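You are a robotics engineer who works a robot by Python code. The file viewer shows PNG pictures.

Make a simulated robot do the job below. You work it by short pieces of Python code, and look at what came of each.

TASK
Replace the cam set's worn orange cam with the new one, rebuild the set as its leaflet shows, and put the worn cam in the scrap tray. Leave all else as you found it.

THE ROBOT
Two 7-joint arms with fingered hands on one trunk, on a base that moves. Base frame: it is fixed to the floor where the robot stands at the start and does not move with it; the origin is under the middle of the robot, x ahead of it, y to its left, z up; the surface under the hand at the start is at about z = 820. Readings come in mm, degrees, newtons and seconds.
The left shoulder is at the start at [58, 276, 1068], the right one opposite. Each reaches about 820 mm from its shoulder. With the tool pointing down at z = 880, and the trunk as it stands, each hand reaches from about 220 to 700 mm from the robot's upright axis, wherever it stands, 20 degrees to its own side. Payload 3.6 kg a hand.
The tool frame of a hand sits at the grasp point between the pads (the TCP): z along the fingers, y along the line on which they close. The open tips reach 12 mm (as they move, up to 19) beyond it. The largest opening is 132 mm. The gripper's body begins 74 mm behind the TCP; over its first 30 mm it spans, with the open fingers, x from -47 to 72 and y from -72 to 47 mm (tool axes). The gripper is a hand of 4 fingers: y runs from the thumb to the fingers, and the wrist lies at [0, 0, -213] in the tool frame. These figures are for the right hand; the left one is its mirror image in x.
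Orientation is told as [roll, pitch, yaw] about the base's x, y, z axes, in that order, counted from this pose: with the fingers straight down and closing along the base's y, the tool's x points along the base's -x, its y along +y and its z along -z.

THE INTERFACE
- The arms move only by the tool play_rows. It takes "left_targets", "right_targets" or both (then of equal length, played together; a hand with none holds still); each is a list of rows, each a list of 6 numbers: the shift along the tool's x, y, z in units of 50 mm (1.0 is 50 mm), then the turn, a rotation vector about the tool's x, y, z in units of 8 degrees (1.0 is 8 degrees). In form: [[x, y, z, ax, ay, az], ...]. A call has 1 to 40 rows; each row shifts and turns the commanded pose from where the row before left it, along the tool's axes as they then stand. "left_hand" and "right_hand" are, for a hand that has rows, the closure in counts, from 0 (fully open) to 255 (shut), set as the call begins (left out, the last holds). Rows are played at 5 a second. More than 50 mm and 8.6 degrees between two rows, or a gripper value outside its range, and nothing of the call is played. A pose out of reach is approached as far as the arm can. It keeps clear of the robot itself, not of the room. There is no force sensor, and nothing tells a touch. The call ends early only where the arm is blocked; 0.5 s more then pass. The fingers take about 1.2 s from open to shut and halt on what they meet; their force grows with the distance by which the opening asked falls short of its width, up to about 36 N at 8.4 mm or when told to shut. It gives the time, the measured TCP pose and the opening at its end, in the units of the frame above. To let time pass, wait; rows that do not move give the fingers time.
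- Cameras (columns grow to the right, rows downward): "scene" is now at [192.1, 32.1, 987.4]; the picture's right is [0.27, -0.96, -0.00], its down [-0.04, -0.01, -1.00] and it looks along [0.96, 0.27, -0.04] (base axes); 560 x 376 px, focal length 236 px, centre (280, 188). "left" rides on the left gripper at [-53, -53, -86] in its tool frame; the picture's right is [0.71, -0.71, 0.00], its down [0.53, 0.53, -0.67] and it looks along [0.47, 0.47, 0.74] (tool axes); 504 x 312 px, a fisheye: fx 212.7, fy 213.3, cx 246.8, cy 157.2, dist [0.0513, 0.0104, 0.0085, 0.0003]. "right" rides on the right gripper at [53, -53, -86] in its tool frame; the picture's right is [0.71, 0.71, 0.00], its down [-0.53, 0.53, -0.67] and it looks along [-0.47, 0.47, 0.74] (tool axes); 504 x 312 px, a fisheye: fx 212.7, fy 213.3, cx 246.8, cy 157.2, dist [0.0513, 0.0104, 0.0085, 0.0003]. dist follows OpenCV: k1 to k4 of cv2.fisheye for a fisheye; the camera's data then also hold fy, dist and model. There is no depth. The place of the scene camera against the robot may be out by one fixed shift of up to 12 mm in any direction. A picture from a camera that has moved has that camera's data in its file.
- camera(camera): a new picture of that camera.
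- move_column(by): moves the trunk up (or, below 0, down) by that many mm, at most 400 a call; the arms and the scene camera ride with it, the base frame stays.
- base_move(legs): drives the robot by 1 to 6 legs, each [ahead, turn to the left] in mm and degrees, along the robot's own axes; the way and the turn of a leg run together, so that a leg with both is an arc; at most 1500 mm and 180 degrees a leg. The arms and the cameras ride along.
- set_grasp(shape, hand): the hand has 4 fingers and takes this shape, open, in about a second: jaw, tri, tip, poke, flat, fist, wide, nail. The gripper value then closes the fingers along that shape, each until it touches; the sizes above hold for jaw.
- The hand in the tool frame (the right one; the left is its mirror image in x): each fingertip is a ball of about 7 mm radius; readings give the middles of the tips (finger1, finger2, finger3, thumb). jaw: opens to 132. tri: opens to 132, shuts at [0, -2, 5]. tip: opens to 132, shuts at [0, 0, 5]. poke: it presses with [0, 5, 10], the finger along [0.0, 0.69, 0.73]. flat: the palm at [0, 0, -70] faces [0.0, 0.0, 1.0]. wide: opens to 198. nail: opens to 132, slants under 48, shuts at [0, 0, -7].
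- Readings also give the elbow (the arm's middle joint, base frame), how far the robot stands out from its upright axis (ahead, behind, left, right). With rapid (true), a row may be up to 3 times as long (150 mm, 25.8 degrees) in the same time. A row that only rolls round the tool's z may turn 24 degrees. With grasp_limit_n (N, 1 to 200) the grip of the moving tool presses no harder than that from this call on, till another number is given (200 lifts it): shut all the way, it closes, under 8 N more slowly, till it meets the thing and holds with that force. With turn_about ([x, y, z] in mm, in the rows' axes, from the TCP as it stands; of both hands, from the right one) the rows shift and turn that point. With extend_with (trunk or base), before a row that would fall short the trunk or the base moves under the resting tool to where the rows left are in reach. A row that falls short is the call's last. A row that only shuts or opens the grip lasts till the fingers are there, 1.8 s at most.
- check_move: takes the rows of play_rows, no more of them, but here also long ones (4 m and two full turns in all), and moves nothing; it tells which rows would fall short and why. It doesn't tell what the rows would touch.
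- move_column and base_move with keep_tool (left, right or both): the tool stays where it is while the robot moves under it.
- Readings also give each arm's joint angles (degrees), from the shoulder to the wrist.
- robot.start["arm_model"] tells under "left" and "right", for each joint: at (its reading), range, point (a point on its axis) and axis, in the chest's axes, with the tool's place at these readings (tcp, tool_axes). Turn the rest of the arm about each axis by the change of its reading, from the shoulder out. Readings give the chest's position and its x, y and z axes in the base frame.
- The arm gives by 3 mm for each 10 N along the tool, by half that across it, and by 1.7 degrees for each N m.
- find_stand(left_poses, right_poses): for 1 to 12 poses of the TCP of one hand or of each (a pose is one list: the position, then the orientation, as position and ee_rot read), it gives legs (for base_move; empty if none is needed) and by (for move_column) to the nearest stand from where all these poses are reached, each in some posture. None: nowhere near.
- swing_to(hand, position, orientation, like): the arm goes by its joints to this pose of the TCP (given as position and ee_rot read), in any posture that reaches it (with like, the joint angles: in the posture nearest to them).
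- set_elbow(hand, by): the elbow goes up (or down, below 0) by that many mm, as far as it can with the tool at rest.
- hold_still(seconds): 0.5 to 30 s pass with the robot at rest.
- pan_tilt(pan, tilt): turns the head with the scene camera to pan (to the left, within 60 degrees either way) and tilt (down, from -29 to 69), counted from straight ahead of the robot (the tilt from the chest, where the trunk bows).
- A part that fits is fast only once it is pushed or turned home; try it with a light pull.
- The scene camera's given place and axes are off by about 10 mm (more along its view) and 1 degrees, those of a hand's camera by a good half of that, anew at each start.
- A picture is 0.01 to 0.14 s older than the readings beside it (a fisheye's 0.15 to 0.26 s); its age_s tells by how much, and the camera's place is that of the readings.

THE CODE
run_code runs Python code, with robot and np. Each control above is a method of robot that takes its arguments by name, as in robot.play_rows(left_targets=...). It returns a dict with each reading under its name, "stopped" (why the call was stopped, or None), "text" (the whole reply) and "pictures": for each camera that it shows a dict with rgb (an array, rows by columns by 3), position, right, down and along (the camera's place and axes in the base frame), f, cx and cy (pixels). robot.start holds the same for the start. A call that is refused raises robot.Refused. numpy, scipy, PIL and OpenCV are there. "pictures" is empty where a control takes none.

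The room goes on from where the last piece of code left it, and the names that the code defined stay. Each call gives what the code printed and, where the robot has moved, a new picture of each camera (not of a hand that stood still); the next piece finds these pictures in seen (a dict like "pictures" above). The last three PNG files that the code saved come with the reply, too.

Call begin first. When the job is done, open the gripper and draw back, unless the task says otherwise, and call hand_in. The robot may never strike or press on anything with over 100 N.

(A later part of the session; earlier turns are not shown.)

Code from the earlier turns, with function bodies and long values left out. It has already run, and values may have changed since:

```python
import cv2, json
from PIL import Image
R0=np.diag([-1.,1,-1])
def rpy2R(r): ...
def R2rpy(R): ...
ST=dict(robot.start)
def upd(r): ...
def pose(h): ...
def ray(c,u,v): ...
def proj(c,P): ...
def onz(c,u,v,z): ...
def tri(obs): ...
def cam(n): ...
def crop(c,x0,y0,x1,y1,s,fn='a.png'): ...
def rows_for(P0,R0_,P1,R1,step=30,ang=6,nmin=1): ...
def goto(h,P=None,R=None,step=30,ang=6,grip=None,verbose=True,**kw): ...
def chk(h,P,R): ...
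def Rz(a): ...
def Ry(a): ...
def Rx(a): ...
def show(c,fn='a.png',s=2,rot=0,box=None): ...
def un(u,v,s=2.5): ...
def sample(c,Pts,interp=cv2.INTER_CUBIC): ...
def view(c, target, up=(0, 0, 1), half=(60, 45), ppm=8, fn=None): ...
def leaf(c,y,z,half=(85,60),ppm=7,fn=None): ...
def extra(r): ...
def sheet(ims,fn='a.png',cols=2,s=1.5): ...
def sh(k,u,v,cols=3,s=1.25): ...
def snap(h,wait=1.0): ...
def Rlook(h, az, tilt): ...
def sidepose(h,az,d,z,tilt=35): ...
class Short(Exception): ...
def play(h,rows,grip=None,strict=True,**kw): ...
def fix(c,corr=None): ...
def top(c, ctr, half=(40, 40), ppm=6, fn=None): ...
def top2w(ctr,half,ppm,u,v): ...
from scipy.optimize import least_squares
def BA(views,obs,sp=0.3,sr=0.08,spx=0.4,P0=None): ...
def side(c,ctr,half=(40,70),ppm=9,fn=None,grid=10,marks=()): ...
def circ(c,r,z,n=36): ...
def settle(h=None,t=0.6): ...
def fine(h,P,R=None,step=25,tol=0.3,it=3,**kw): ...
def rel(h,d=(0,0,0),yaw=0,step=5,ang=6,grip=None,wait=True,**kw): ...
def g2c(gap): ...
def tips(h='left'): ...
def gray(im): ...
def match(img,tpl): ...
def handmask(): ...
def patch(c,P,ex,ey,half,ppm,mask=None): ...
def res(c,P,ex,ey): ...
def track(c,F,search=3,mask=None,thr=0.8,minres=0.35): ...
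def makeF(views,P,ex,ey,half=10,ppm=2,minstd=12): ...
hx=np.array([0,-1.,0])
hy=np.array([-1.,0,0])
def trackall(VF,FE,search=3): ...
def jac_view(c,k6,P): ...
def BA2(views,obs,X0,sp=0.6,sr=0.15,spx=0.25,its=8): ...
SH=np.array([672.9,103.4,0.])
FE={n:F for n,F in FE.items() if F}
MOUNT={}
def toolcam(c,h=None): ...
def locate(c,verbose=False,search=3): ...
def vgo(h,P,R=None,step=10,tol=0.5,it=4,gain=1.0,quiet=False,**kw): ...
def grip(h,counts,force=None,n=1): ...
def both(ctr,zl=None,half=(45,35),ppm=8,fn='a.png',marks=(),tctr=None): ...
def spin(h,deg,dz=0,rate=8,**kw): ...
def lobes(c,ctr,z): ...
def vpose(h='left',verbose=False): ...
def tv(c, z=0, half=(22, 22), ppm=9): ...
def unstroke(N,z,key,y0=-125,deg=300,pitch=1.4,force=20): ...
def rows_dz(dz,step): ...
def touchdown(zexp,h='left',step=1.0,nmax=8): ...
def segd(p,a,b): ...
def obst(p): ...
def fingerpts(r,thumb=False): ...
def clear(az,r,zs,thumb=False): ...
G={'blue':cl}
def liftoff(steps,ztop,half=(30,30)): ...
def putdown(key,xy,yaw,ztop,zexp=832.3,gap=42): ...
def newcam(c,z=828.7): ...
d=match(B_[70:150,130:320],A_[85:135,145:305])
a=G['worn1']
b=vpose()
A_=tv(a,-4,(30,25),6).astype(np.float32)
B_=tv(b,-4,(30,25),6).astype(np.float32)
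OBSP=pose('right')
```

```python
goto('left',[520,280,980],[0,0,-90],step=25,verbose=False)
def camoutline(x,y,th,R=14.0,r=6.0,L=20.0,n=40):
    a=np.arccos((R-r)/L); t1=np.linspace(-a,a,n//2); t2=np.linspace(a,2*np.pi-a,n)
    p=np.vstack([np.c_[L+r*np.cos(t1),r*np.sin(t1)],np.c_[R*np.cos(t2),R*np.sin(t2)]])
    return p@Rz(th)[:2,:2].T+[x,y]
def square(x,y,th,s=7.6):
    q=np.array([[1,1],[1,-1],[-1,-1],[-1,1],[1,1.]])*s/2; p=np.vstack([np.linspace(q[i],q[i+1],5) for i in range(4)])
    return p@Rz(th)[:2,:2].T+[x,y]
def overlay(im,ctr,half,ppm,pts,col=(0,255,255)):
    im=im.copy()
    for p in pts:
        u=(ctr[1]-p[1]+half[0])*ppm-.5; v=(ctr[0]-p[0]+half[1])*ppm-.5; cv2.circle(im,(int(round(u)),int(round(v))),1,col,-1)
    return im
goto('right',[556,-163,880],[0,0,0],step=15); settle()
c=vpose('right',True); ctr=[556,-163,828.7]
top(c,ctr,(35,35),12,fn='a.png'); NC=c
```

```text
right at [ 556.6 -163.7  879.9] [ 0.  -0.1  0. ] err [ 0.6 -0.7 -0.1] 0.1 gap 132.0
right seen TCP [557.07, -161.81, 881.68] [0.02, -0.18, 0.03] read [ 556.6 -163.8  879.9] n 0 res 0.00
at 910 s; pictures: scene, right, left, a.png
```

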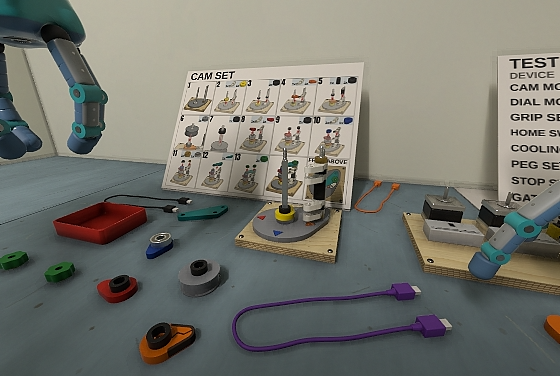

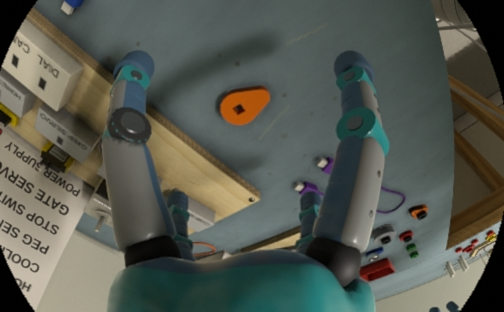

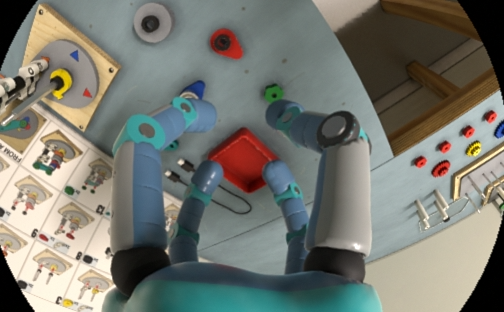

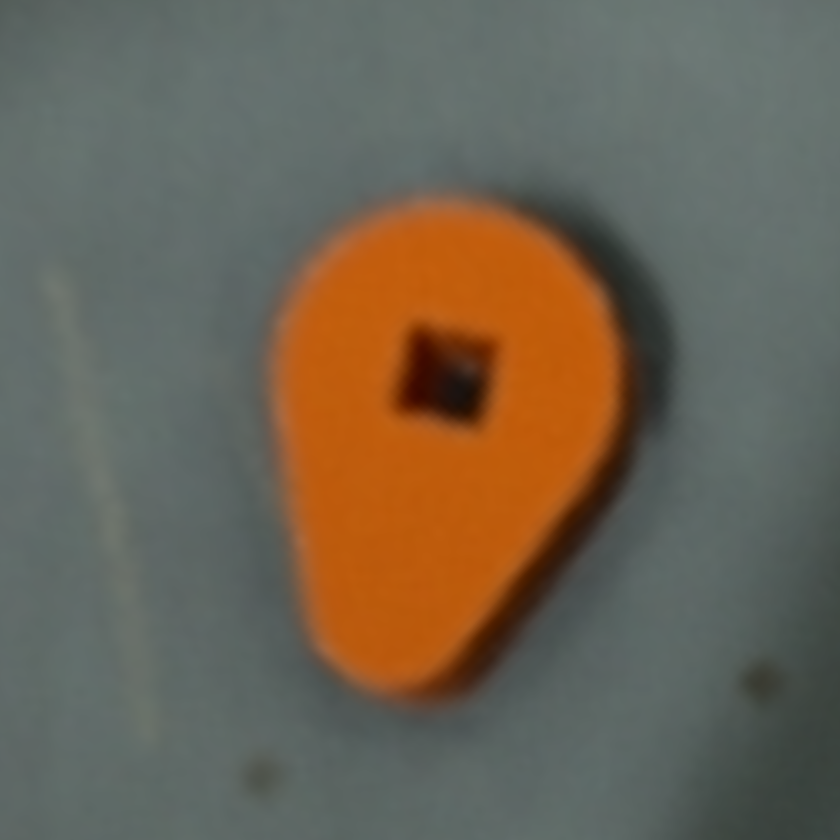

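```python
im=top(NC,[540,-110,820.7],(130,110),4).copy()
for x in range(450,651,25): cv2.putText(im,str(x),(0,int((650-x)*4)),0,0.5,(255,0,255),1); cv2.line(im,(0,(650-x)*4),(1040,(650-x)*4),(255,150,255),1)
for y in range(-225,21,25): cv2.putText(im,str(y),((20-y)*4,15),0,0.5,(255,0,255),1); cv2.line(im,((20-y)*4,0),((20-y)*4,880),(255,150,255),1)
Image.fromarray(im).save('a.png')
for h,P,y in [('left',[560,-165,835],-60),('left',[455,20,835],-90),('right',[455,20,835],30),('left',[590,-20,835],-90),('right',[590,60,835],30)]:
    print(h,P); chk(h,P,[0,0,y])
```

```text
left [560, -165, 835]
left hand would fall short: row 5 (row 5: the arm would meet the other arm; short by 84.0 mm and 5.0 degrees; no clear posture reaches the last pose from here; it does with the base 100.0 mm ahead and 0.0 to the left and the trunk moved by -300.0; it does with the tool turned by [-8.0, -29.0, 0.0] degrees about the base axes; with extend_with the robot looks for a place from which the rows are in reach)
left fingertips at the last pose, as now bent (base frame): [[576.0, -189.0, 829.0], [586.0, -151.0, 829.0], [548.0, -141.0, 829.0], [537.0, -179.0, 829.0]]
left [455, 20, 835]
every row is in reach
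left fingertips at the last pose, as now bent (base frame): [[457.0, -8.0, 829.0], [485.0, 20.0, 829.0], [457.0, 48.0, 829.0], [429.0, 20.0, 829.0]]
right [455, 20, 835]
every row is in reach
right fingertips at the last pose, as now bent (base frame): [[392.0, -16.0, 831.0], [419.0, 84.0, 831.0], [518.0, 57.0, 831.0], [491.0, -42.0, 831.0]]
left [590, -20, 835]
every row is in reach
left fingertips at the last pose, as now bent (base frame): [[592.0, -48.0, 829.0], [620.0, -20.0, 829.0], [592.0, 8.0, 829.0], [564.0, -20.0, 829.0]]
right [590, 60, 835]
every row is in reach
right fingertips at the last pose, as now bent (base frame): [[527.0, 24.0, 831.0], [554.0, 124.0, 830.0], [653.0, 97.0, 830.0], [627.0, -3.0, 831.0]]
at 910 s; pictures: scene, a.png
```

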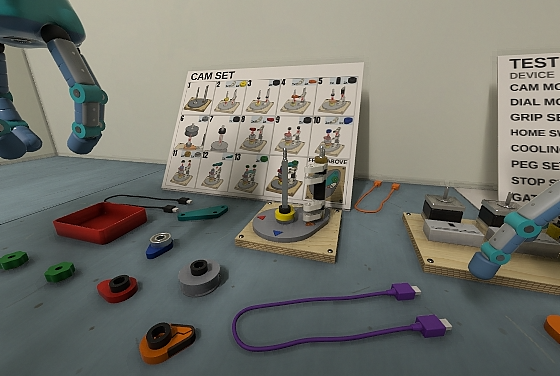

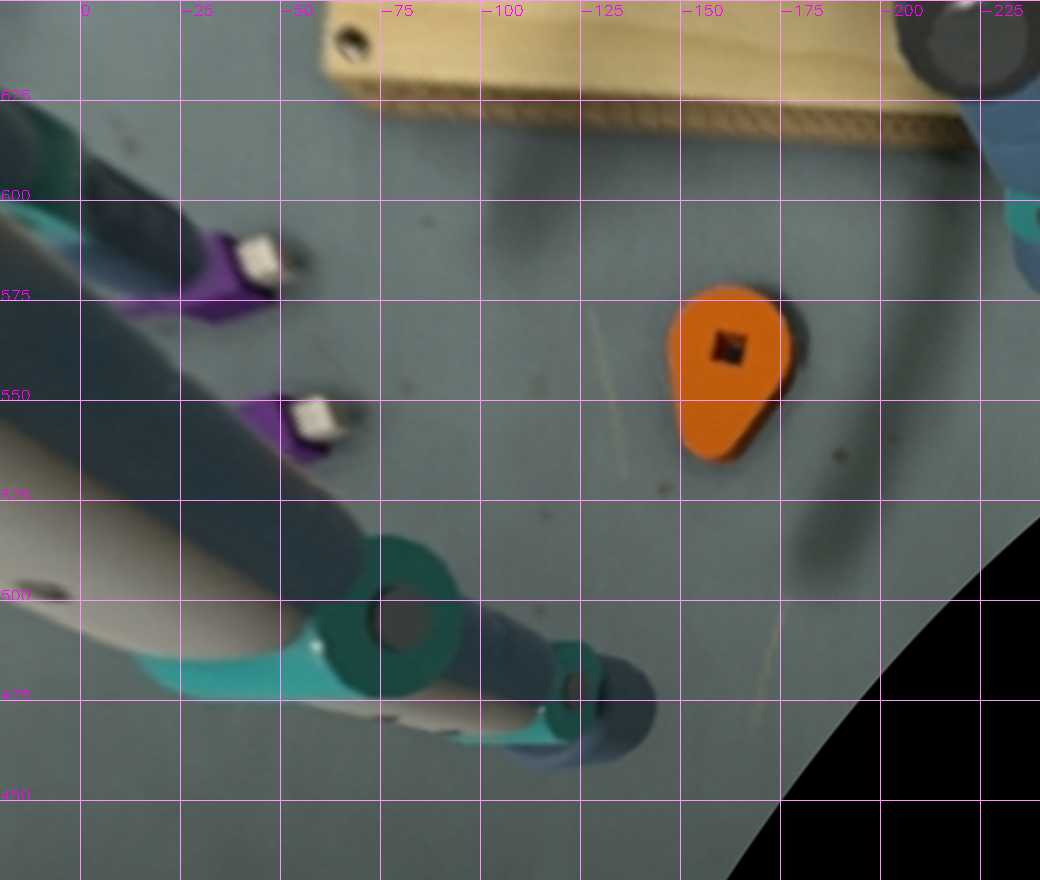

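```python
def fingermask(c,h):
    tc=toolcam(c,h); m=np.zeros((312,504),np.uint8)
    for i,t in enumerate(np.array(ST[h+'_fingertips'])):
        r=np.hypot(*t[:2]); u=t[:2]/r
        for q in fingerpts(r,i==3):
            p=np.r_[u*q[0],5-q[1]]; d=np.linalg.norm(p-tc['position']); uv=proj(tc,p)
            cv2.circle(m,(int(uv[0]),int(uv[1])),int(215*11.5/d)+3,1,-1)
    m[250:,90:395]=1; yy,xx=np.mgrid[:312,:504]; m[np.hypot(xx-246.8,yy-157.2)>248]=1
    return m
LOC={}
def localmap(c,key,avoid=(),rad=170,z=820.7):
    m=fingermask(c,c['h']); P0=c['vP']; new=[]
    for x in np.arange(max(P0[0]-rad,425),P0[0]+rad,14):
        for y in np.arange(P0[1]-rad,P0[1]+rad,14):
            P=np.array([x,y,z]); d=P-c['position']
            if d@c['along']<0.3*np.linalg.norm(d) or res(c,P,hx,hy)<0.6: continue
            if any(np.hypot(x-a[0],y-a[1])<a[2] for a in avoid): continue
            T=patch(c,P,hx,hy,8,2,m)
            if T is None: continue
            g=cv2.GaussianBlur(T.mean(2),(0,0),1.2); gy,gx=np.gradient(g); gx=gx-gx.mean(); gy=gy-gy.mean(); q=np.sqrt(np.linalg.eigvalsh([[np.mean(gx*gx),np.mean(gx*gy)],[np.mean(gx*gy),np.mean(gy*gy)]])[0])
            if q>0.45: new.append((q,dict(P=P,ex=hx,ey=hy,half=8,ppm=2,T=T)))
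    new.sort(key=lambda a:-a[0]); dropmap()
    for i,(q,F) in enumerate(new[:30]): FE['tmp%d'%i]=F
    print('local features',len(new[:30]))
def dropmap():
    for n in [n for n in FE if n.startswith('tmp')]: del FE[n]
def camfit(c,guess,z0,col='orange',zt=8,extra=None):
    # fit the silhouette of a flat cam (x,y,theta) to the colour mask
    im=c['rgb'].astype(np.float32)+1; R_,G_,B_=im[...,0],im[...,1],im[...,2]
    sc={'orange':(R_-B_)/(R_+B_),'red':(R_-G_)/(R_+G_),'blue':(B_-R_)/(R_+B_)}[col]
    fm=fingermask(c,c['h'])
    from scipy.ndimage import map_coordinates
    def edges(p):
        o=camoutline(*p,n=60); o=np.vstack([o[:30],np.linspace(o[29],o[30],14)[1:-1],o[30:],np.linspace(o[-1],o[0],14)[1:-1]])
        t=np.roll(o,-1,0)-np.roll(o,1,0); n=np.c_[t[:,1],-t[:,0]]; n/=np.linalg.norm(n,axis=1)[:,None]
        facing=((c['position'][:2]-o)*n).sum(1)>0
        return np.c_[o,np.where(facing,z0,z0+zt)],np.c_[n,0*n[:,0]],facing
    p=np.array(guess,float)
    for it in range(5):
        o,n,fa=edges(p); s=np.arange(-3,3.01,.15) if it<2 else np.arange(-1.8,1.81,.1); A=[];b=[]
        for P,N,f in zip(o,n,fa):
            uv=proj(c,P+s[:,None]*N)
            if fm[uv[:,1].astype(int),uv[:,0].astype(int)].any() or (extra and extra(P)): continue
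            v=map_coordinates(sc,uv[:,::-1].T,order=1)
            if v[0]-v[-1]<0.25: continue
            e=s[0]+np.clip((v-v[-1])/(v[0]-v[-1]),0,1).mean()*(s[-1]-s[0]); r=P[:2]-p[:2]; w=0.4 if f else 1
            A.append(np.array([N[0],N[1],np.radians(1)*(r[0]*N[1]-r[1]*N[0]),1])*w); b.append(e*w)
        A=np.array(A);b=np.array(b); k=least_squares(lambda k:A@k-b,np.zeros(4),loss='soft_l1',f_scale=.2).x; p+=k[:3]
    print('camfit',np.round(p,2).tolist(),'grow %.2f'%k[3],'n',len(b),'rms %.2f'%np.std(A@k-b)); return p
p=camfit(NC,[559.6,-165.1,166],820.7)
yawR=p[2]-225
goto('right',[p[0],p[1],880],[0,0,yawR],grip=g2c(60)); settle()
c=vpose('right',True); p=camfit(c,p,820.7)
goto('right',[p[0],p[1],855],[0,0,p[2]-225],step=8); settle()
c=vpose('right',True); p=camfit(c,p,820.7); localmap(c,'new',avoid=[(p[0],p[1],42)])
sheet([overlay(top(c,[p[0],p[1],828.7],(35,35),8),[p[0],p[1]],(35,35),8,np.vstack([camoutline(*p),square(*p)]))],cols=1,s=1)
```

```text
camfit [559.78, -165.38, 164.2] grow 0.12 n 114 rms 0.11
right at [ 559.1 -164.5  880.9] [ -0.3   0.3 -61.1] err [-0.7  0.9  0.9] 0.5 gap 60.6
right seen TCP [559.12, -164.13, 881.85] [-0.45, 0.12, -61.02] read [ 559.1 -164.6  880.8] n 16 res 0.14
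camfit [558.21, -165.61, 166.61] grow 0.13 n 114 rms 0.06
right at [ 558.5 -166.3  854.4] [ -0.1  -0.4 -58.5] err [ 0.3 -0.7 -0.6] 0.4 gap 60.6
right seen TCP [557.96, -166.16, 856.56] [-0.25, -0.43, -58.49] read [ 558.9 -165.8  856.7] n 10 res 0.14
camfit [557.75, -165.93, 166.41] grow 0.17 n 114 rms 0.09
local features 25
at 916 s; pictures: scene, right, a.png
```

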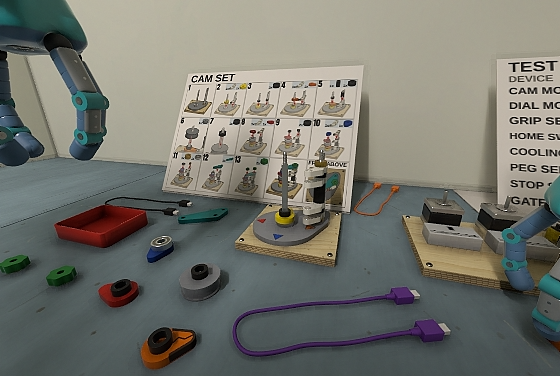

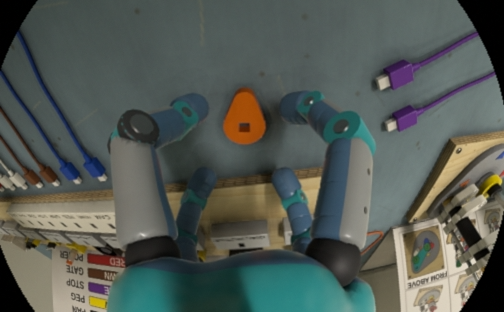

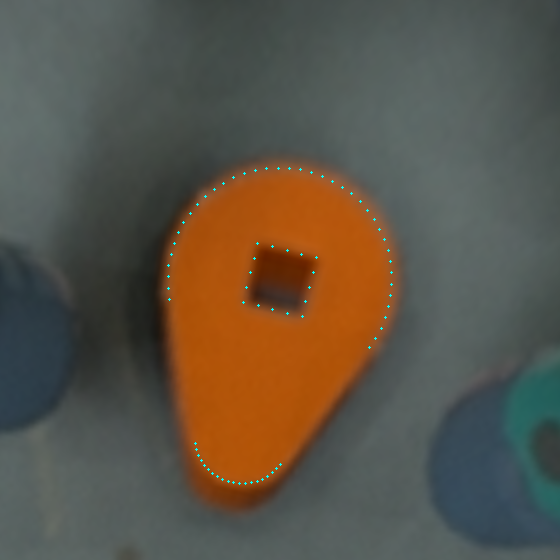

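```python
for n in [n for n,F in FE.items() if n.startswith('tmp') and F['P'][0]>600]: del FE[n]
print(sum(n.startswith('tmp') for n in FE))
Rg=rpy2R([0,0,p[2]-225])
c=vgo('right',[p[0],p[1],842],Rg,step=5,it=2,grip=g2c(39)); p=camfit(c,p,820.7)
def totable(h,zexp=833.0):
    c=vpose(h); play(h,rows_dz(-(c['vP'][2]-zexp-2),2)); settle(); c=vpose(h); zs=[c['vP'][2]]
    for i in range(7):
        play(h,rows_dz(-1,1)); settle(); c=vpose(h); zs.append(c['vP'][2])
        if len(zs)>2 and zs[-3]-zs[-1]<0.9 and zs[-1]<zexp+1.5: break
    print('to table',np.round(zs,1).tolist(),c['vP'],c['n'],ST[h+'_fingertips']); return c
c=totable('right')
```

```text
22
right vgo [ 557.9 -165.4  842.1] [ -0.2   0.  -58.5] err [0.1 0.6 0.1] n 19 gap 38.3 it 2
camfit [557.69, -165.61, 167.08] grow 0.12 n 66 rms 0.09
to table [832.9, 833.5, 833.3] [ 557.8 -164.9  833.3] 28 [[26.0, -0.1, 4.7], [-0.3, 25.3, 5.5], [-26.1, -0.4, 5.2], [0.0, -26.4, 5.1]]
at 925 s; pictures: scene, right
```

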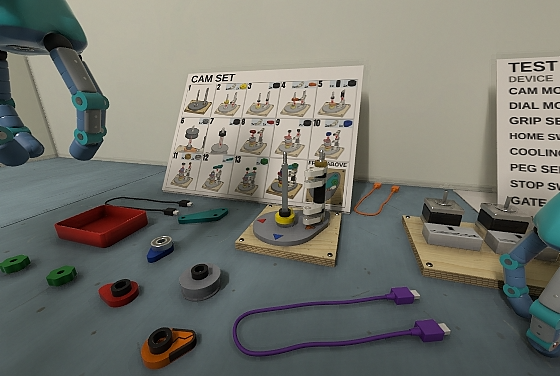

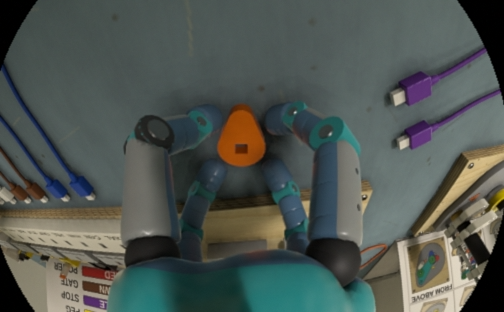

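```python
a=vpose('right'); grip('right',255,15); b=vpose('right'); print(b['vP'])
play('right',rows_dz(12,1)); settle(); c=vpose('right'); print(c['vP'],ST['right_fingertips']); upd(robot.hold_still(seconds=4)); d=vpose('right')
sheet([tv(k,4,(30,30),7) for k in(a,b,c,d)],cols=4,s=1)
```

```text
gap 27.4 [[20.2, -0.2, 3.9], [-0.1, 20.5, 5.2], [-19.1, 0.1, 3.5], [0.2, -18.6, 4.2]]
[ 557.5 -165.3  833. ]
[ 558.  -164.9  844.3] [[20.2, -0.2, 3.9], [-0.1, 20.5, 5.2], [-19.1, 0.1, 3.5], [0.2, -18.6, 4.2]]
at 934 s; pictures: scene, right, a.png
```

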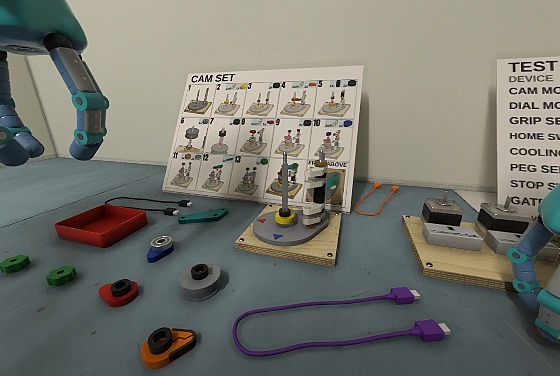

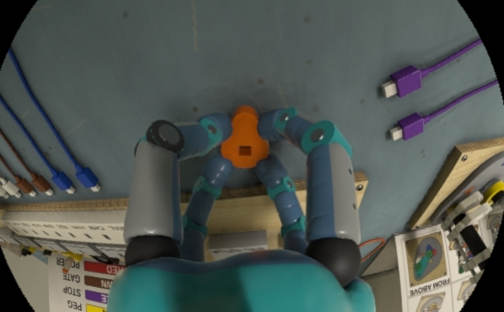

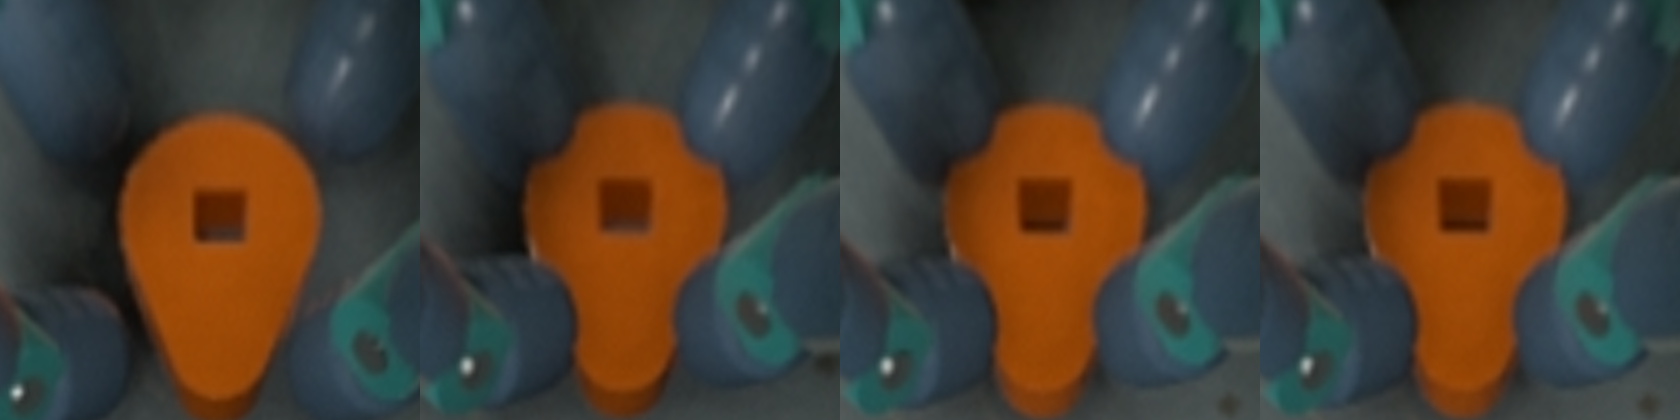

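```python
dropmap()
play('right',rows_dz(40,8))
goto('right',[490,-90,885],[0,0,20],step=12)
goto('right',[458,20,885],[0,0,81],step=12)
goto('right',[458,20,846],[0,0,81],step=10); settle()
c=vpose('right',True); localmap(c,'x',avoid=[(470,165,50),(545,171,60),(514,244,50)],rad=150)
c=totable('right')
grip('right',g2c(33)); grip('right',g2c(44)); play('right',rows_dz(25,5)); settle()
c=vpose('right',True); pn=camfit(c,[458,20,-54],820.7); dropmap()
goto('right',[480,-60,960],[0,0,40],step=20,grip=0)
goto('right',[500,-150,980],[0,0,0],step=20)
```

```text
right at [489.6 -90.1 884.5] [-0.1  0.2 19.9] err [-0.4 -0.1 -0.5] 0.2 gap 27.2
right at [459.7  22.6 886.1] [ 0.  -0.2 80.9] err [1.7 2.6 1.1] 0.2 gap 28.0
right at [457.1  19.3 844.7] [-0.1 -0.2 80.8] err [-0.9 -0.7 -1.3] 0.3 gap 28.0
right seen TCP [457.27, 19.48, 845.84] [-0.09, -0.38, 80.82] read [457.1  19.2 844.7] n 1 res 0.05
local features 9
to table [834.4, 834.3, 833.5, 832.8, 832.3, 832.5] [457.4  19.2 832.5] 10 [[21.1, -0.1, 3.9], [0.4, 18.6, 3.9], [-19.4, 0.8, 4.4], [-0.1, -17.8, 3.5]]
gap 32.9 [[21.7, 0.1, 4.4], [-0.3, 21.0, 4.9], [-21.3, 0.1, 3.9], [0.3, -21.2, 3.4]]
gap 43.6 [[30.0, -0.1, 7.0], [-0.6, 28.8, 5.3], [-28.5, 0.2, 5.1], [0.7, -29.3, 5.2]]
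right seen TCP [456.54, 20.06, 856.07] [-0.09, -0.12, 80.64] read [456.1  18.3 855.1] n 10 res 0.61
camfit [457.17, 20.35, -53.2] grow 0.24 n 82 rms 0.09
right at [480.2 -59.7 960.5] [ 0.1 -0.1 40.2] err [0.2 0.3 0.5] 0.2 gap 131.2
right at [ 501.5 -150.5  978.8] [-0.2  0.2 -0.4] err [ 1.5 -0.5 -1.2] 0.5 gap 131.2
at 964 s; pictures: scene, right
```

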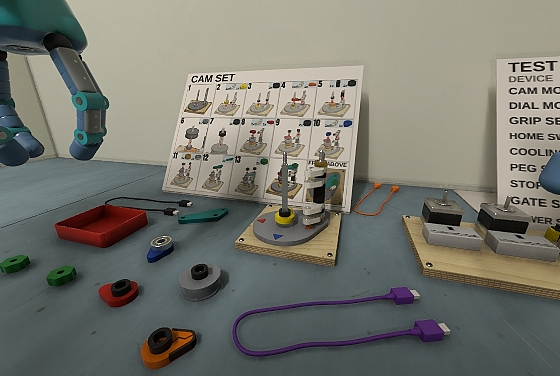

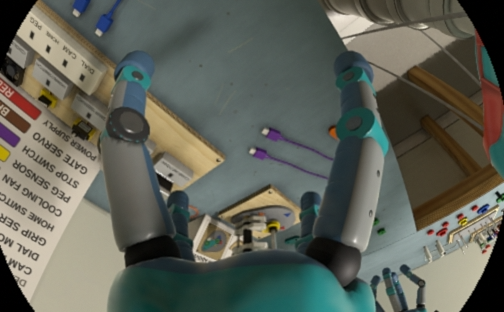

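```python
goto('right',[520,-230,980],[0,0,0],step=25,verbose=False)
def aimcam(guess,rel,col='orange',avoid=(),gap=39,key='x'):
    h='left'; p=np.array(guess,float)
    goto(h,[p[0],p[1],930],[0,0,p[2]-rel],step=20,grip=g2c(64),verbose=False)
    goto(h,[p[0],p[1],862],[0,0,p[2]-rel],step=12,verbose=False); settle()
    c=vpose(h,True); p=camfit(c,p,820.7,col); localmap(c,key,avoid=list(avoid)+[(p[0],p[1],42),(690,90,110),(625,392,85)])
    c=vgo(h,[p[0],p[1],850],[0,0,p[2]-rel],step=5,it=2); p=camfit(c,p,820.7,col)
    ov=overlay(top(c,[p[0],p[1],828.7],(35,35),8),[p[0],p[1]],(35,35),8,np.vstack([camoutline(*p),square(*p)]))
    c=vgo(h,[p[0],p[1],840],[0,0,p[2]-rel],step=5,it=3,grip=g2c(gap))
    return p,c,ov
p,c,ov=aimcam(pn,36.4,avoid=[(470,165,50),(545,171,60),(514,244,50)])
sheet([ov,tv(c,11,(35,35),8)],s=1)
```

```text
left seen TCP [456.81, 21.34, 863.5] [0.08, 0.12, -89.83] read [458.   21.7 863.1] n 4 res 0.19
camfit [457.22, 19.7, -51.97] grow 0.03 n 85 rms 0.05
local features 8
left vgo [457.5  18.7 848.7] [ -0.2   0.1 -88.4] err [ 0.3 -1.  -1.3] n 10 gap 64.5 it 2
camfit [457.36, 18.4, -51.94] grow 0.04 n 97 rms 0.07
left vgo [457.5  17.7 839.8] [ -0.2  -0.1 -88.1] err [ 0.2 -0.7 -0.2] n 6 gap 39.2 it 3
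at 981 s; pictures: scene, right, left, a.png
```

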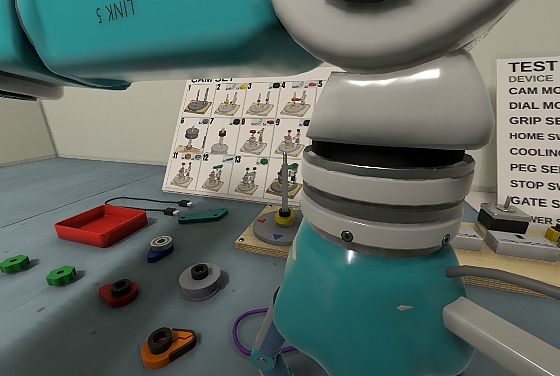

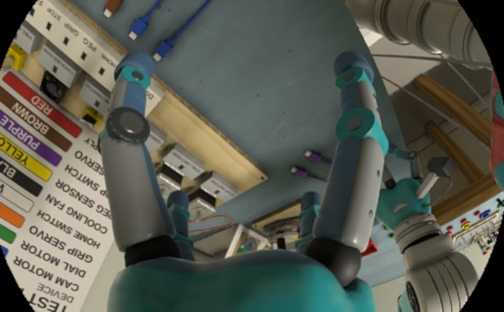

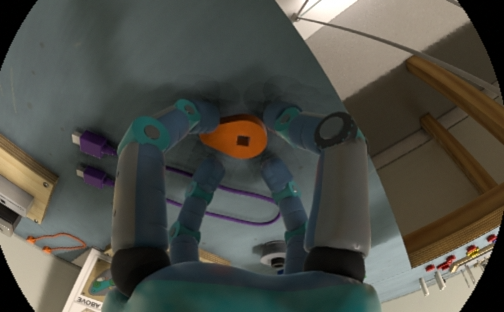

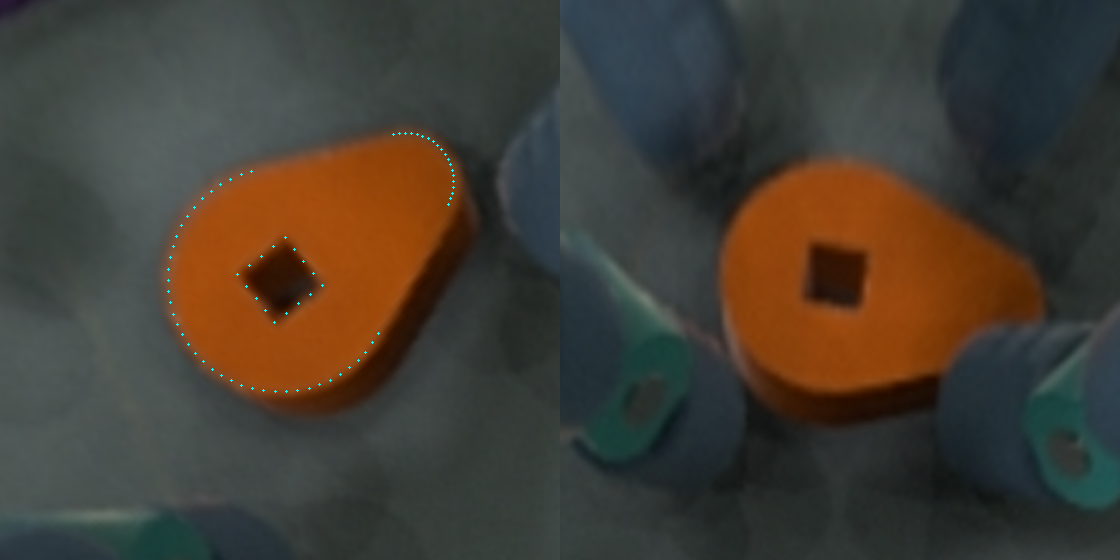

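```python
c=totable('left'); a=c
grip('left',255,15); b=vpose()
play('left',rows_dz(12,1)); settle(); c=vpose(); print(c['vP'],ST['left_fingertips'])
dropmap()
def handcam(c,z0=0.):
    # the picture as seen by a hand at the origin, tool down, yaw 0
    t,Rm=MOUNT[c['h']]; d=dict(c); d['position']=R0@t; d['right'],d['down'],d['along']=(R0@Rm).T; return d
def inhand(c,rel,col='orange',ztop=-3.0,show_=True):
    hc=handcam(c); q=camfit(hc,[0,0,rel],ztop-8,col)
    ctr=[0,0,ztop]; ov=overlay(top(hc,ctr,(30,30),10),ctr,(30,30),10,np.vstack([camoutline(*q),square(*q)]))
    return q,ov
q,ov=inhand(c,36.4)
sheet([tv(a,4,(30,30),10),tv(c,3,(30,30),10),ov],cols=3,s=1)
```

```text
to table [834.9, 835.0, 833.3, 832.9, 833.0] [457.6  18.6 833. ] 5 [[-26.2, -0.4, 5.4], [-0.3, 25.9, 4.6], [26.6, 0.4, 5.0], [0.1, -25.6, 5.7]]
gap 26.2 [[-18.3, -0.2, 3.2], [0.4, 21.6, 4.7], [19.3, -0.1, 3.5], [0.4, -16.0, 4.1]]
[457.4  18.2 842.6] [[-18.7, 0.0, 4.3], [0.4, 21.6, 4.7], [18.3, 0.3, 4.7], [0.3, -17.0, 3.4]]
Traceback (most recent call last):
  File "code82", line 13, in <module>
    q,ov=inhand(c,36.4)
         ~~~~~~^^^^^^^^
  File "code82", line 10, in inhand
    hc=handcam(c); q=camfit(hc,[0,0,rel],ztop-8,col)
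                     ~~~~~~^^^^^^^^^^^^^^^^^^^^^^^^^
  File "code77", line 49, in camfit
    A=np.array(A);b=np.array(b); k=least_squares(lambda k:A@k-b,np.zeros(4),loss='soft_l1',f_scale=.2).x; p+=k[:3]
                                   ~~~~~~~~~~~~~^^^^^^^^^^^^^^^^^^^^^^^^^^^^^^^^^^^^^^^^^^^^^^^^^^^^^^
  File "code77", line 49, in <lambda>
    A=np.array(A);b=np.array(b); k=least_squares(lambda k:A@k-b,np.zeros(4),loss='soft_l1',f_scale=.2).x; p+=k[:3]
                                                          ~^~
ValueError: matmul: Input operand 1 has a mismatch in its core dimension 0, with gufunc signature (n?,k),(k,m?)->(n?,m?) (size 4 is different from 0)
at 994 s; pictures: scene, left
```

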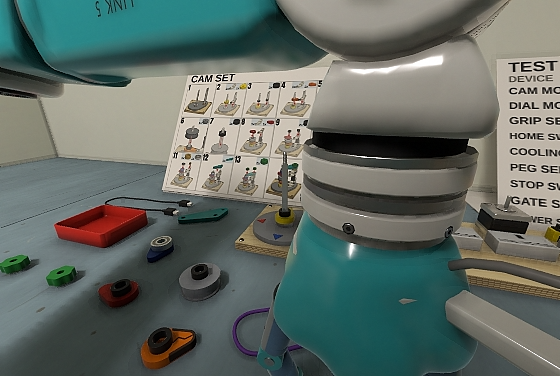

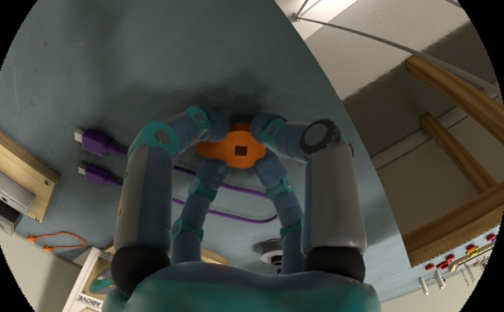

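```python
def ovh(c,q,ztop,ppm=12,half=(28,28)):
    hc=handcam(c); ctr=[0,0,ztop]; return overlay(top(hc,ctr,half,ppm),ctr,half,ppm,np.vstack([camoutline(*q,R=14.2,r=6.2),square(*q,7.2)]))
sheet([ovh(a,[0,0,36.4],-4.3),ovh(c,[0,0,36.4],-3),ovh(G['worn1'],[0,0,35.4],-3)],cols=3,s=1)
```

```text
at 994 s; pictures: none, as the robot has not moved
```

View /workdir/runs/start0/a.png

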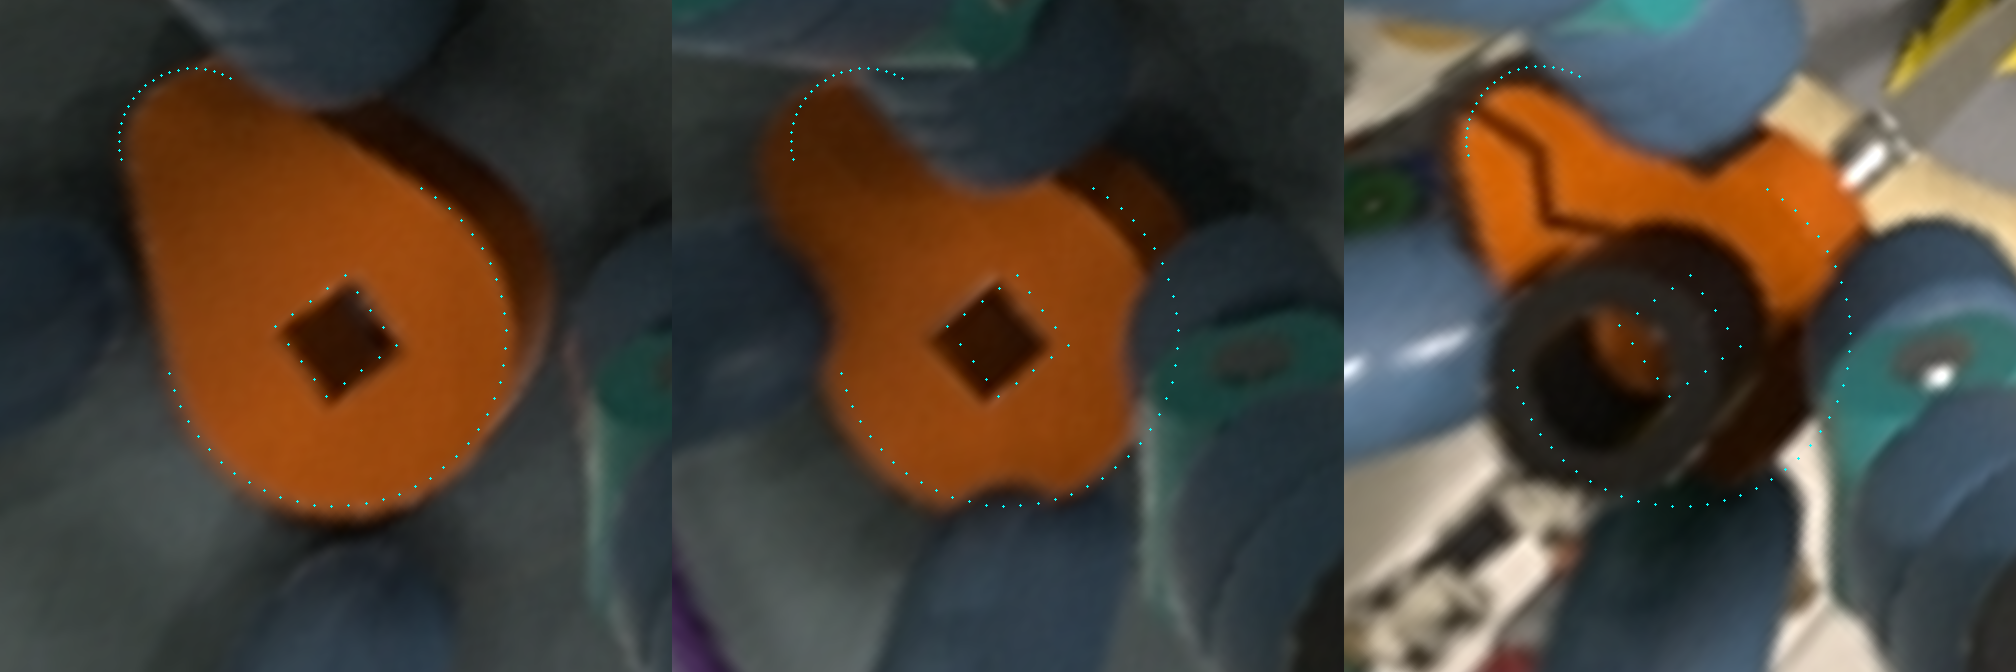

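```python
play('left',rows_dz(60,10))
goto('left',[560,80,990],[0,0,-110],step=15,verbose=False)
goto('left',SH+[0,0,985],[0,0,-134],step=15)
upd(robot.set_grasp(shape='wide',hand='right'))
goto('right',[535,-70,975],OBSP[1],step=20,verbose=False)
goto('right',OBSP[0],OBSP[1],step=15); settle()
c=vgo('left',SH+[0,0,970],[0,0,-134],step=5,it=2); cr=vpose('right',True)
sheet([side(cr,SH+[0,0,958],(30,25),12),ovh(c,[-0.5,1.5,41],-3,half=(30,25))],s=1); print(ST['left_joint angles'])
```

```text
left at [673.5 103.1 985.8] [   0.2    0.3 -134. ] err [ 0.6 -0.3  0.8] 0.4 gap 26.3
right at [551.2  -7.9 944.9] [ 28.8 -25.7  -9.9] err [-2.4 -2.8 -2.1] 0.2 gap 196.1
left vgo [672.1 103.8 970.2] [   0.1    0.1 -134.4] err [-0.8  0.4  0.2] n 49 gap 26.2 it 2
right seen TCP [551.5, -6.05, 946.55] [28.9, -25.71, -9.94] read [551.9  -6.9 945.5] n 16 res 0.17
[90.3, 34.9, -64.9, 77.6, -89.2, 98.3, -163.4]
at 1012 s; pictures: scene, right, left, a.png
```

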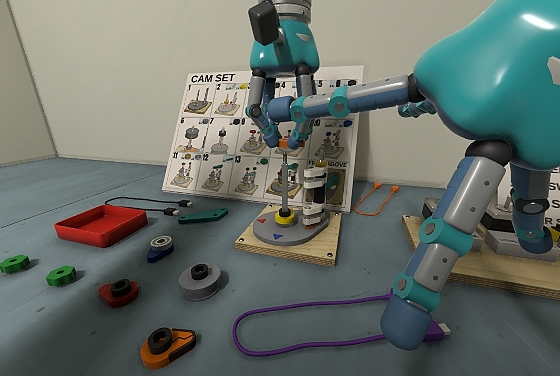

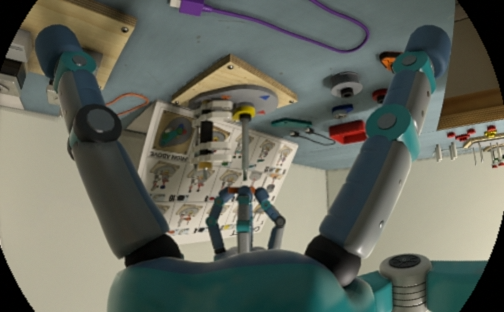

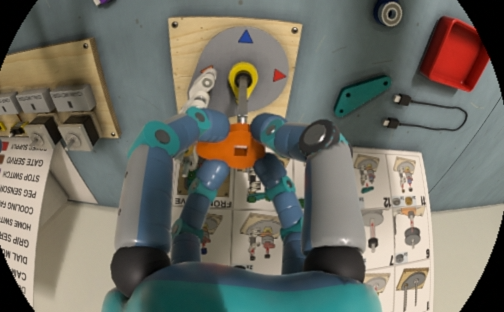

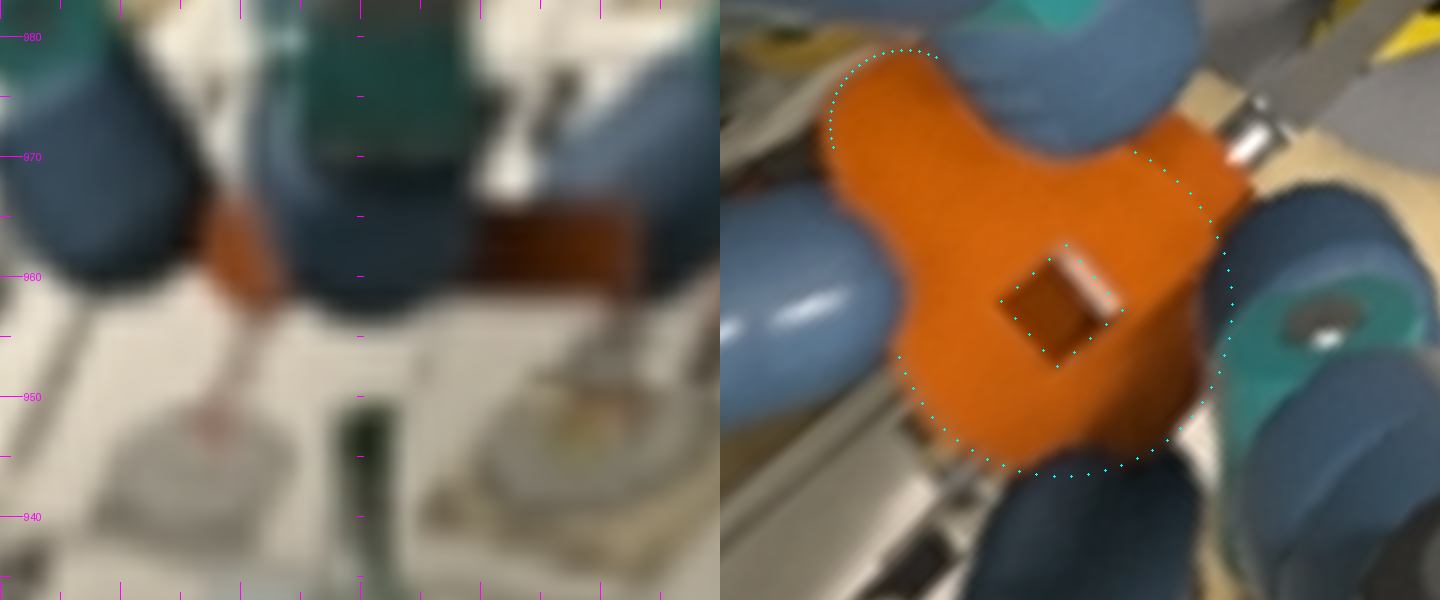

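```python
c=vgo('left',[671.7,104.1,964],[0,0,-134.6],step=3,it=4,tol=0.45)
ims=[]
for dz in(-4,-4,-4):
    z0=c['vP'][2]; play('left',rows_dz(dz,1)); settle(); c=vpose(); print(c['vP'],R2rpy(c['vR']),ST['left_fingertips'])
    ims.append(ovh(c,[-0.5,1.5,41],-3,ppm=12,half=(20,20)))
    if z0-c['vP'][2]<2: print('RESISTS'); break
cr=vpose('right'); ims.append(side(cr,SH+[0,0,943],(20,20),12))
sheet(ims,cols=4,s=0.95)
```

```text
left vgo [671.9 104.  964.1] [   0.1    0.1 -134.4] err [ 0.2 -0.1  0.1] n 48 gap 27.6 it 2
[671.1 103.1 959.3] [   0.1    0.1 -134.4] [[-18.6, 0.0, 3.9], [0.3, 21.5, 5.0], [19.4, 0.0, 4.2], [0.7, -16.8, 3.5]]
[670.9 103.2 955.8] [   0.1    0.1 -134.4] [[-18.6, 0.0, 3.9], [0.3, 21.5, 5.0], [19.4, 0.0, 4.2], [0.7, -16.8, 3.5]]
[670.9 103.1 950.8] [   0.1    0.1 -134.4] [[-18.6, 0.0, 3.9], [0.3, 21.5, 5.0], [19.4, 0.0, 4.2], [0.7, -16.8, 3.5]]
at 1021 s; pictures: scene, left, a.png
```

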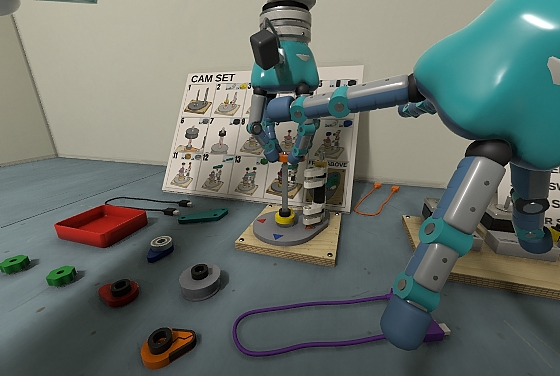

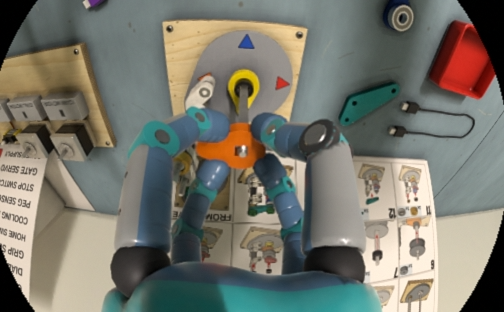

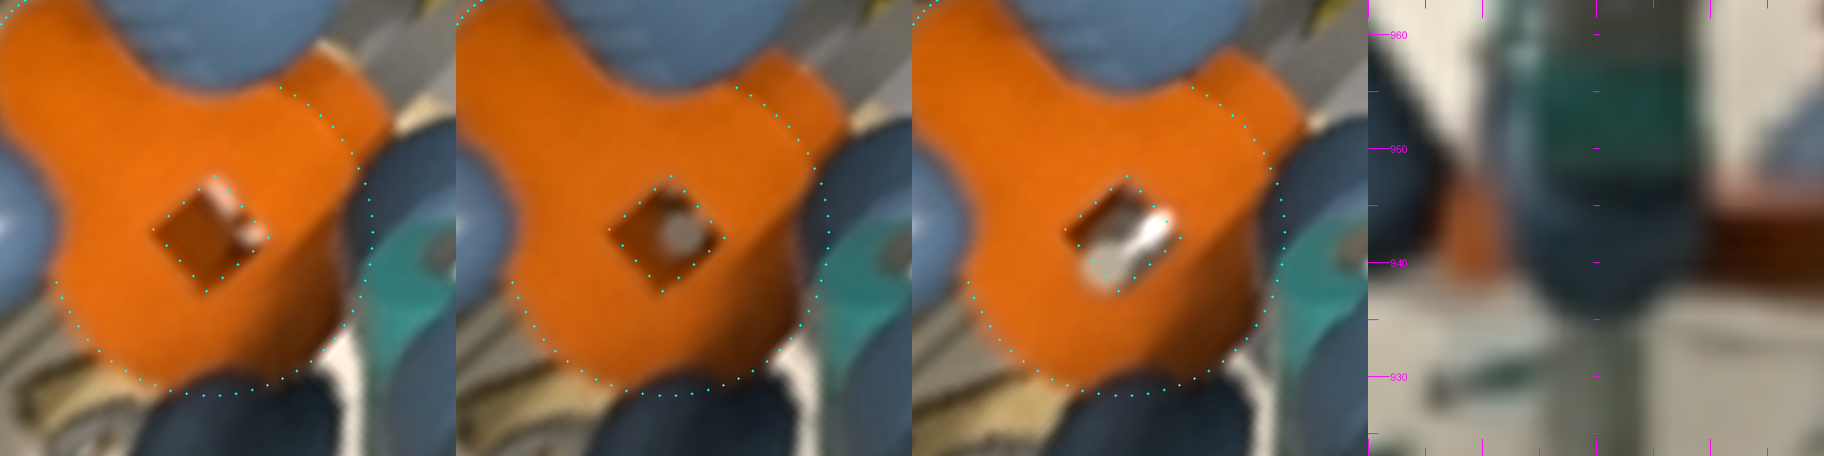

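```python
c=vgo('left',[671.9,104.1,947.5],[0,0,-134.6],step=2,it=4,tol=0.35)
ims=[ovh(c,[-0.5,1.5,41],-3,ppm=10,half=(22,22))]
for dz in(-2,-2,-2):
    z0=c['vP'][2]; play('left',rows_dz(dz,1)); settle(); c=vpose(); print(c['vP'],R2rpy(c['vR']),ST['left_fingertips'])
    ims.append(ovh(c,[-0.5,1.5,41],-3,ppm=10,half=(22,22)))
    if z0-c['vP'][2]<0.8: print('RESISTS'); break
sheet(ims,cols=4,s=1)
```

```text
left vgo [671.3 103.6 947.1] [   0.3    0.4 -135. ] err [-0.6 -0.5 -0.4] n 49 gap 27.9 it 4
[670.9 104.1 946. ] [   0.3    0.3 -135. ] [[-18.6, 0.0, 3.9], [0.3, 21.5, 5.0], [19.4, 0.0, 4.2], [0.7, -16.8, 3.5]]
[671.5 103.9 944.4] [   0.2    0.3 -135. ] [[-18.6, 0.0, 3.9], [0.3, 21.5, 5.0], [19.4, 0.0, 4.2], [0.7, -16.8, 3.5]]
[671.6 104.4 941.4] [   0.2    0.3 -135. ] [[-19.5, 0.0, 4.2], [-0.2, 20.6, 4.2], [19.4, 0.0, 4.2], [0.2, -16.5, 5.0]]
at 1033 s; pictures: scene, left, a.png
```

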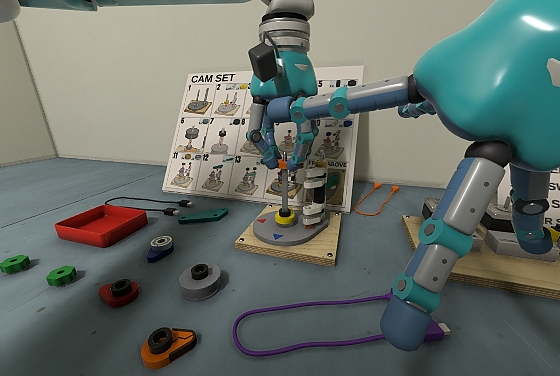

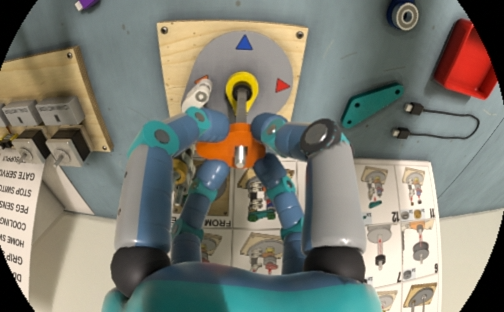

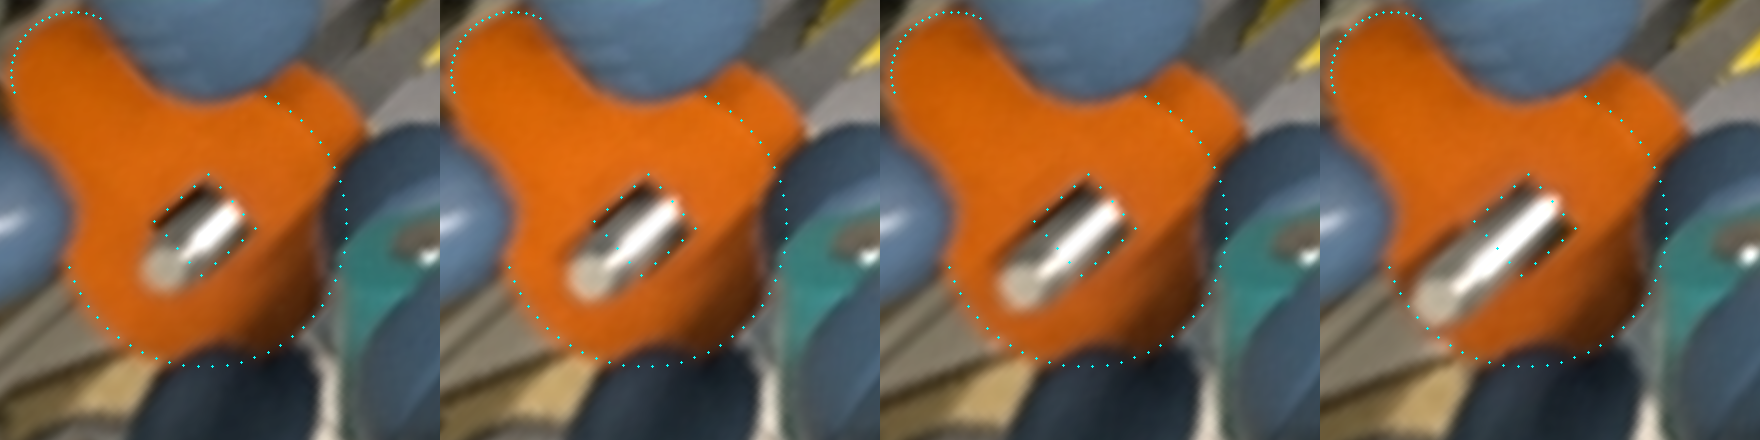

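```python
def descend(zgoal,xy=None,chunk=6,lagmax=2.2,tvz=3,R=None):
    c=vpose(); lag=0; ims=[]; log=[]
    while c['vP'][2]>zgoal+0.4:
        dz=min(chunk,c['vP'][2]-zgoal); z0=c['vP'][2]; d=np.array([0,0,-dz])
        if xy is not None: d[:2]=np.clip(0.5*(np.array(xy)-c['vP'][:2]),-0.4,0.4)
        play('left',rows_for(c['vP'],c['vR'],c['vP']+d,c['vR'],1.0,5)); settle(); c=vpose()
        lag=max(0,lag+dz-(z0-c['vP'][2])); log.append((np.round(c['vP'],1).tolist(),round(float(lag),1)))
        if lag>lagmax: print('RESISTS'); break
    print(log); return c,lag
c,lag=descend(915,(671.8,104.3),chunk=4.5)
if lag<2.2: c,lag=descend(876,(671.8,104.3),chunk=6)
cr=vpose('right')
sheet([ovh(c,[-0.5,1.5,41],-3,ppm=10,half=(30,28)),side(cr,SH+[0,0,870],(30,28),10)],s=1); print(ST['left_fingertips'],ST['left_joint angles'])
```

```text
[([671.4, 103.9, 936.5], 0.0), ([671.3, 104.1, 932.5], 0.5), ([671.5, 104.3, 927.8], 0.3), ([671.5, 104.7, 923.2], 0.2), ([671.5, 104.5, 918.7], 0.2), ([671.6, 104.4, 915.0], 0.1)]
[([671.4, 104.5, 909.6], 0.6), ([671.3, 104.3, 903.2], 0.2), ([671.6, 104.5, 897.4], 0.5), ([671.5, 104.7, 891.8], 0.9), ([671.6, 104.7, 885.0], 0.0), ([671.5, 104.8, 878.7], 0.0), ([671.5, 104.8, 876.1], 0.1)]
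[[-18.9, -0.2, 3.9], [-0.4, 20.5, 3.9], [19.4, 0.0, 4.2], [-0.1, -15.4, 3.5]] [82.3, 33.1, -69.6, 78.7, -95.5, 89.7, -163.8]
at 1063 s; pictures: scene, left, a.png
```

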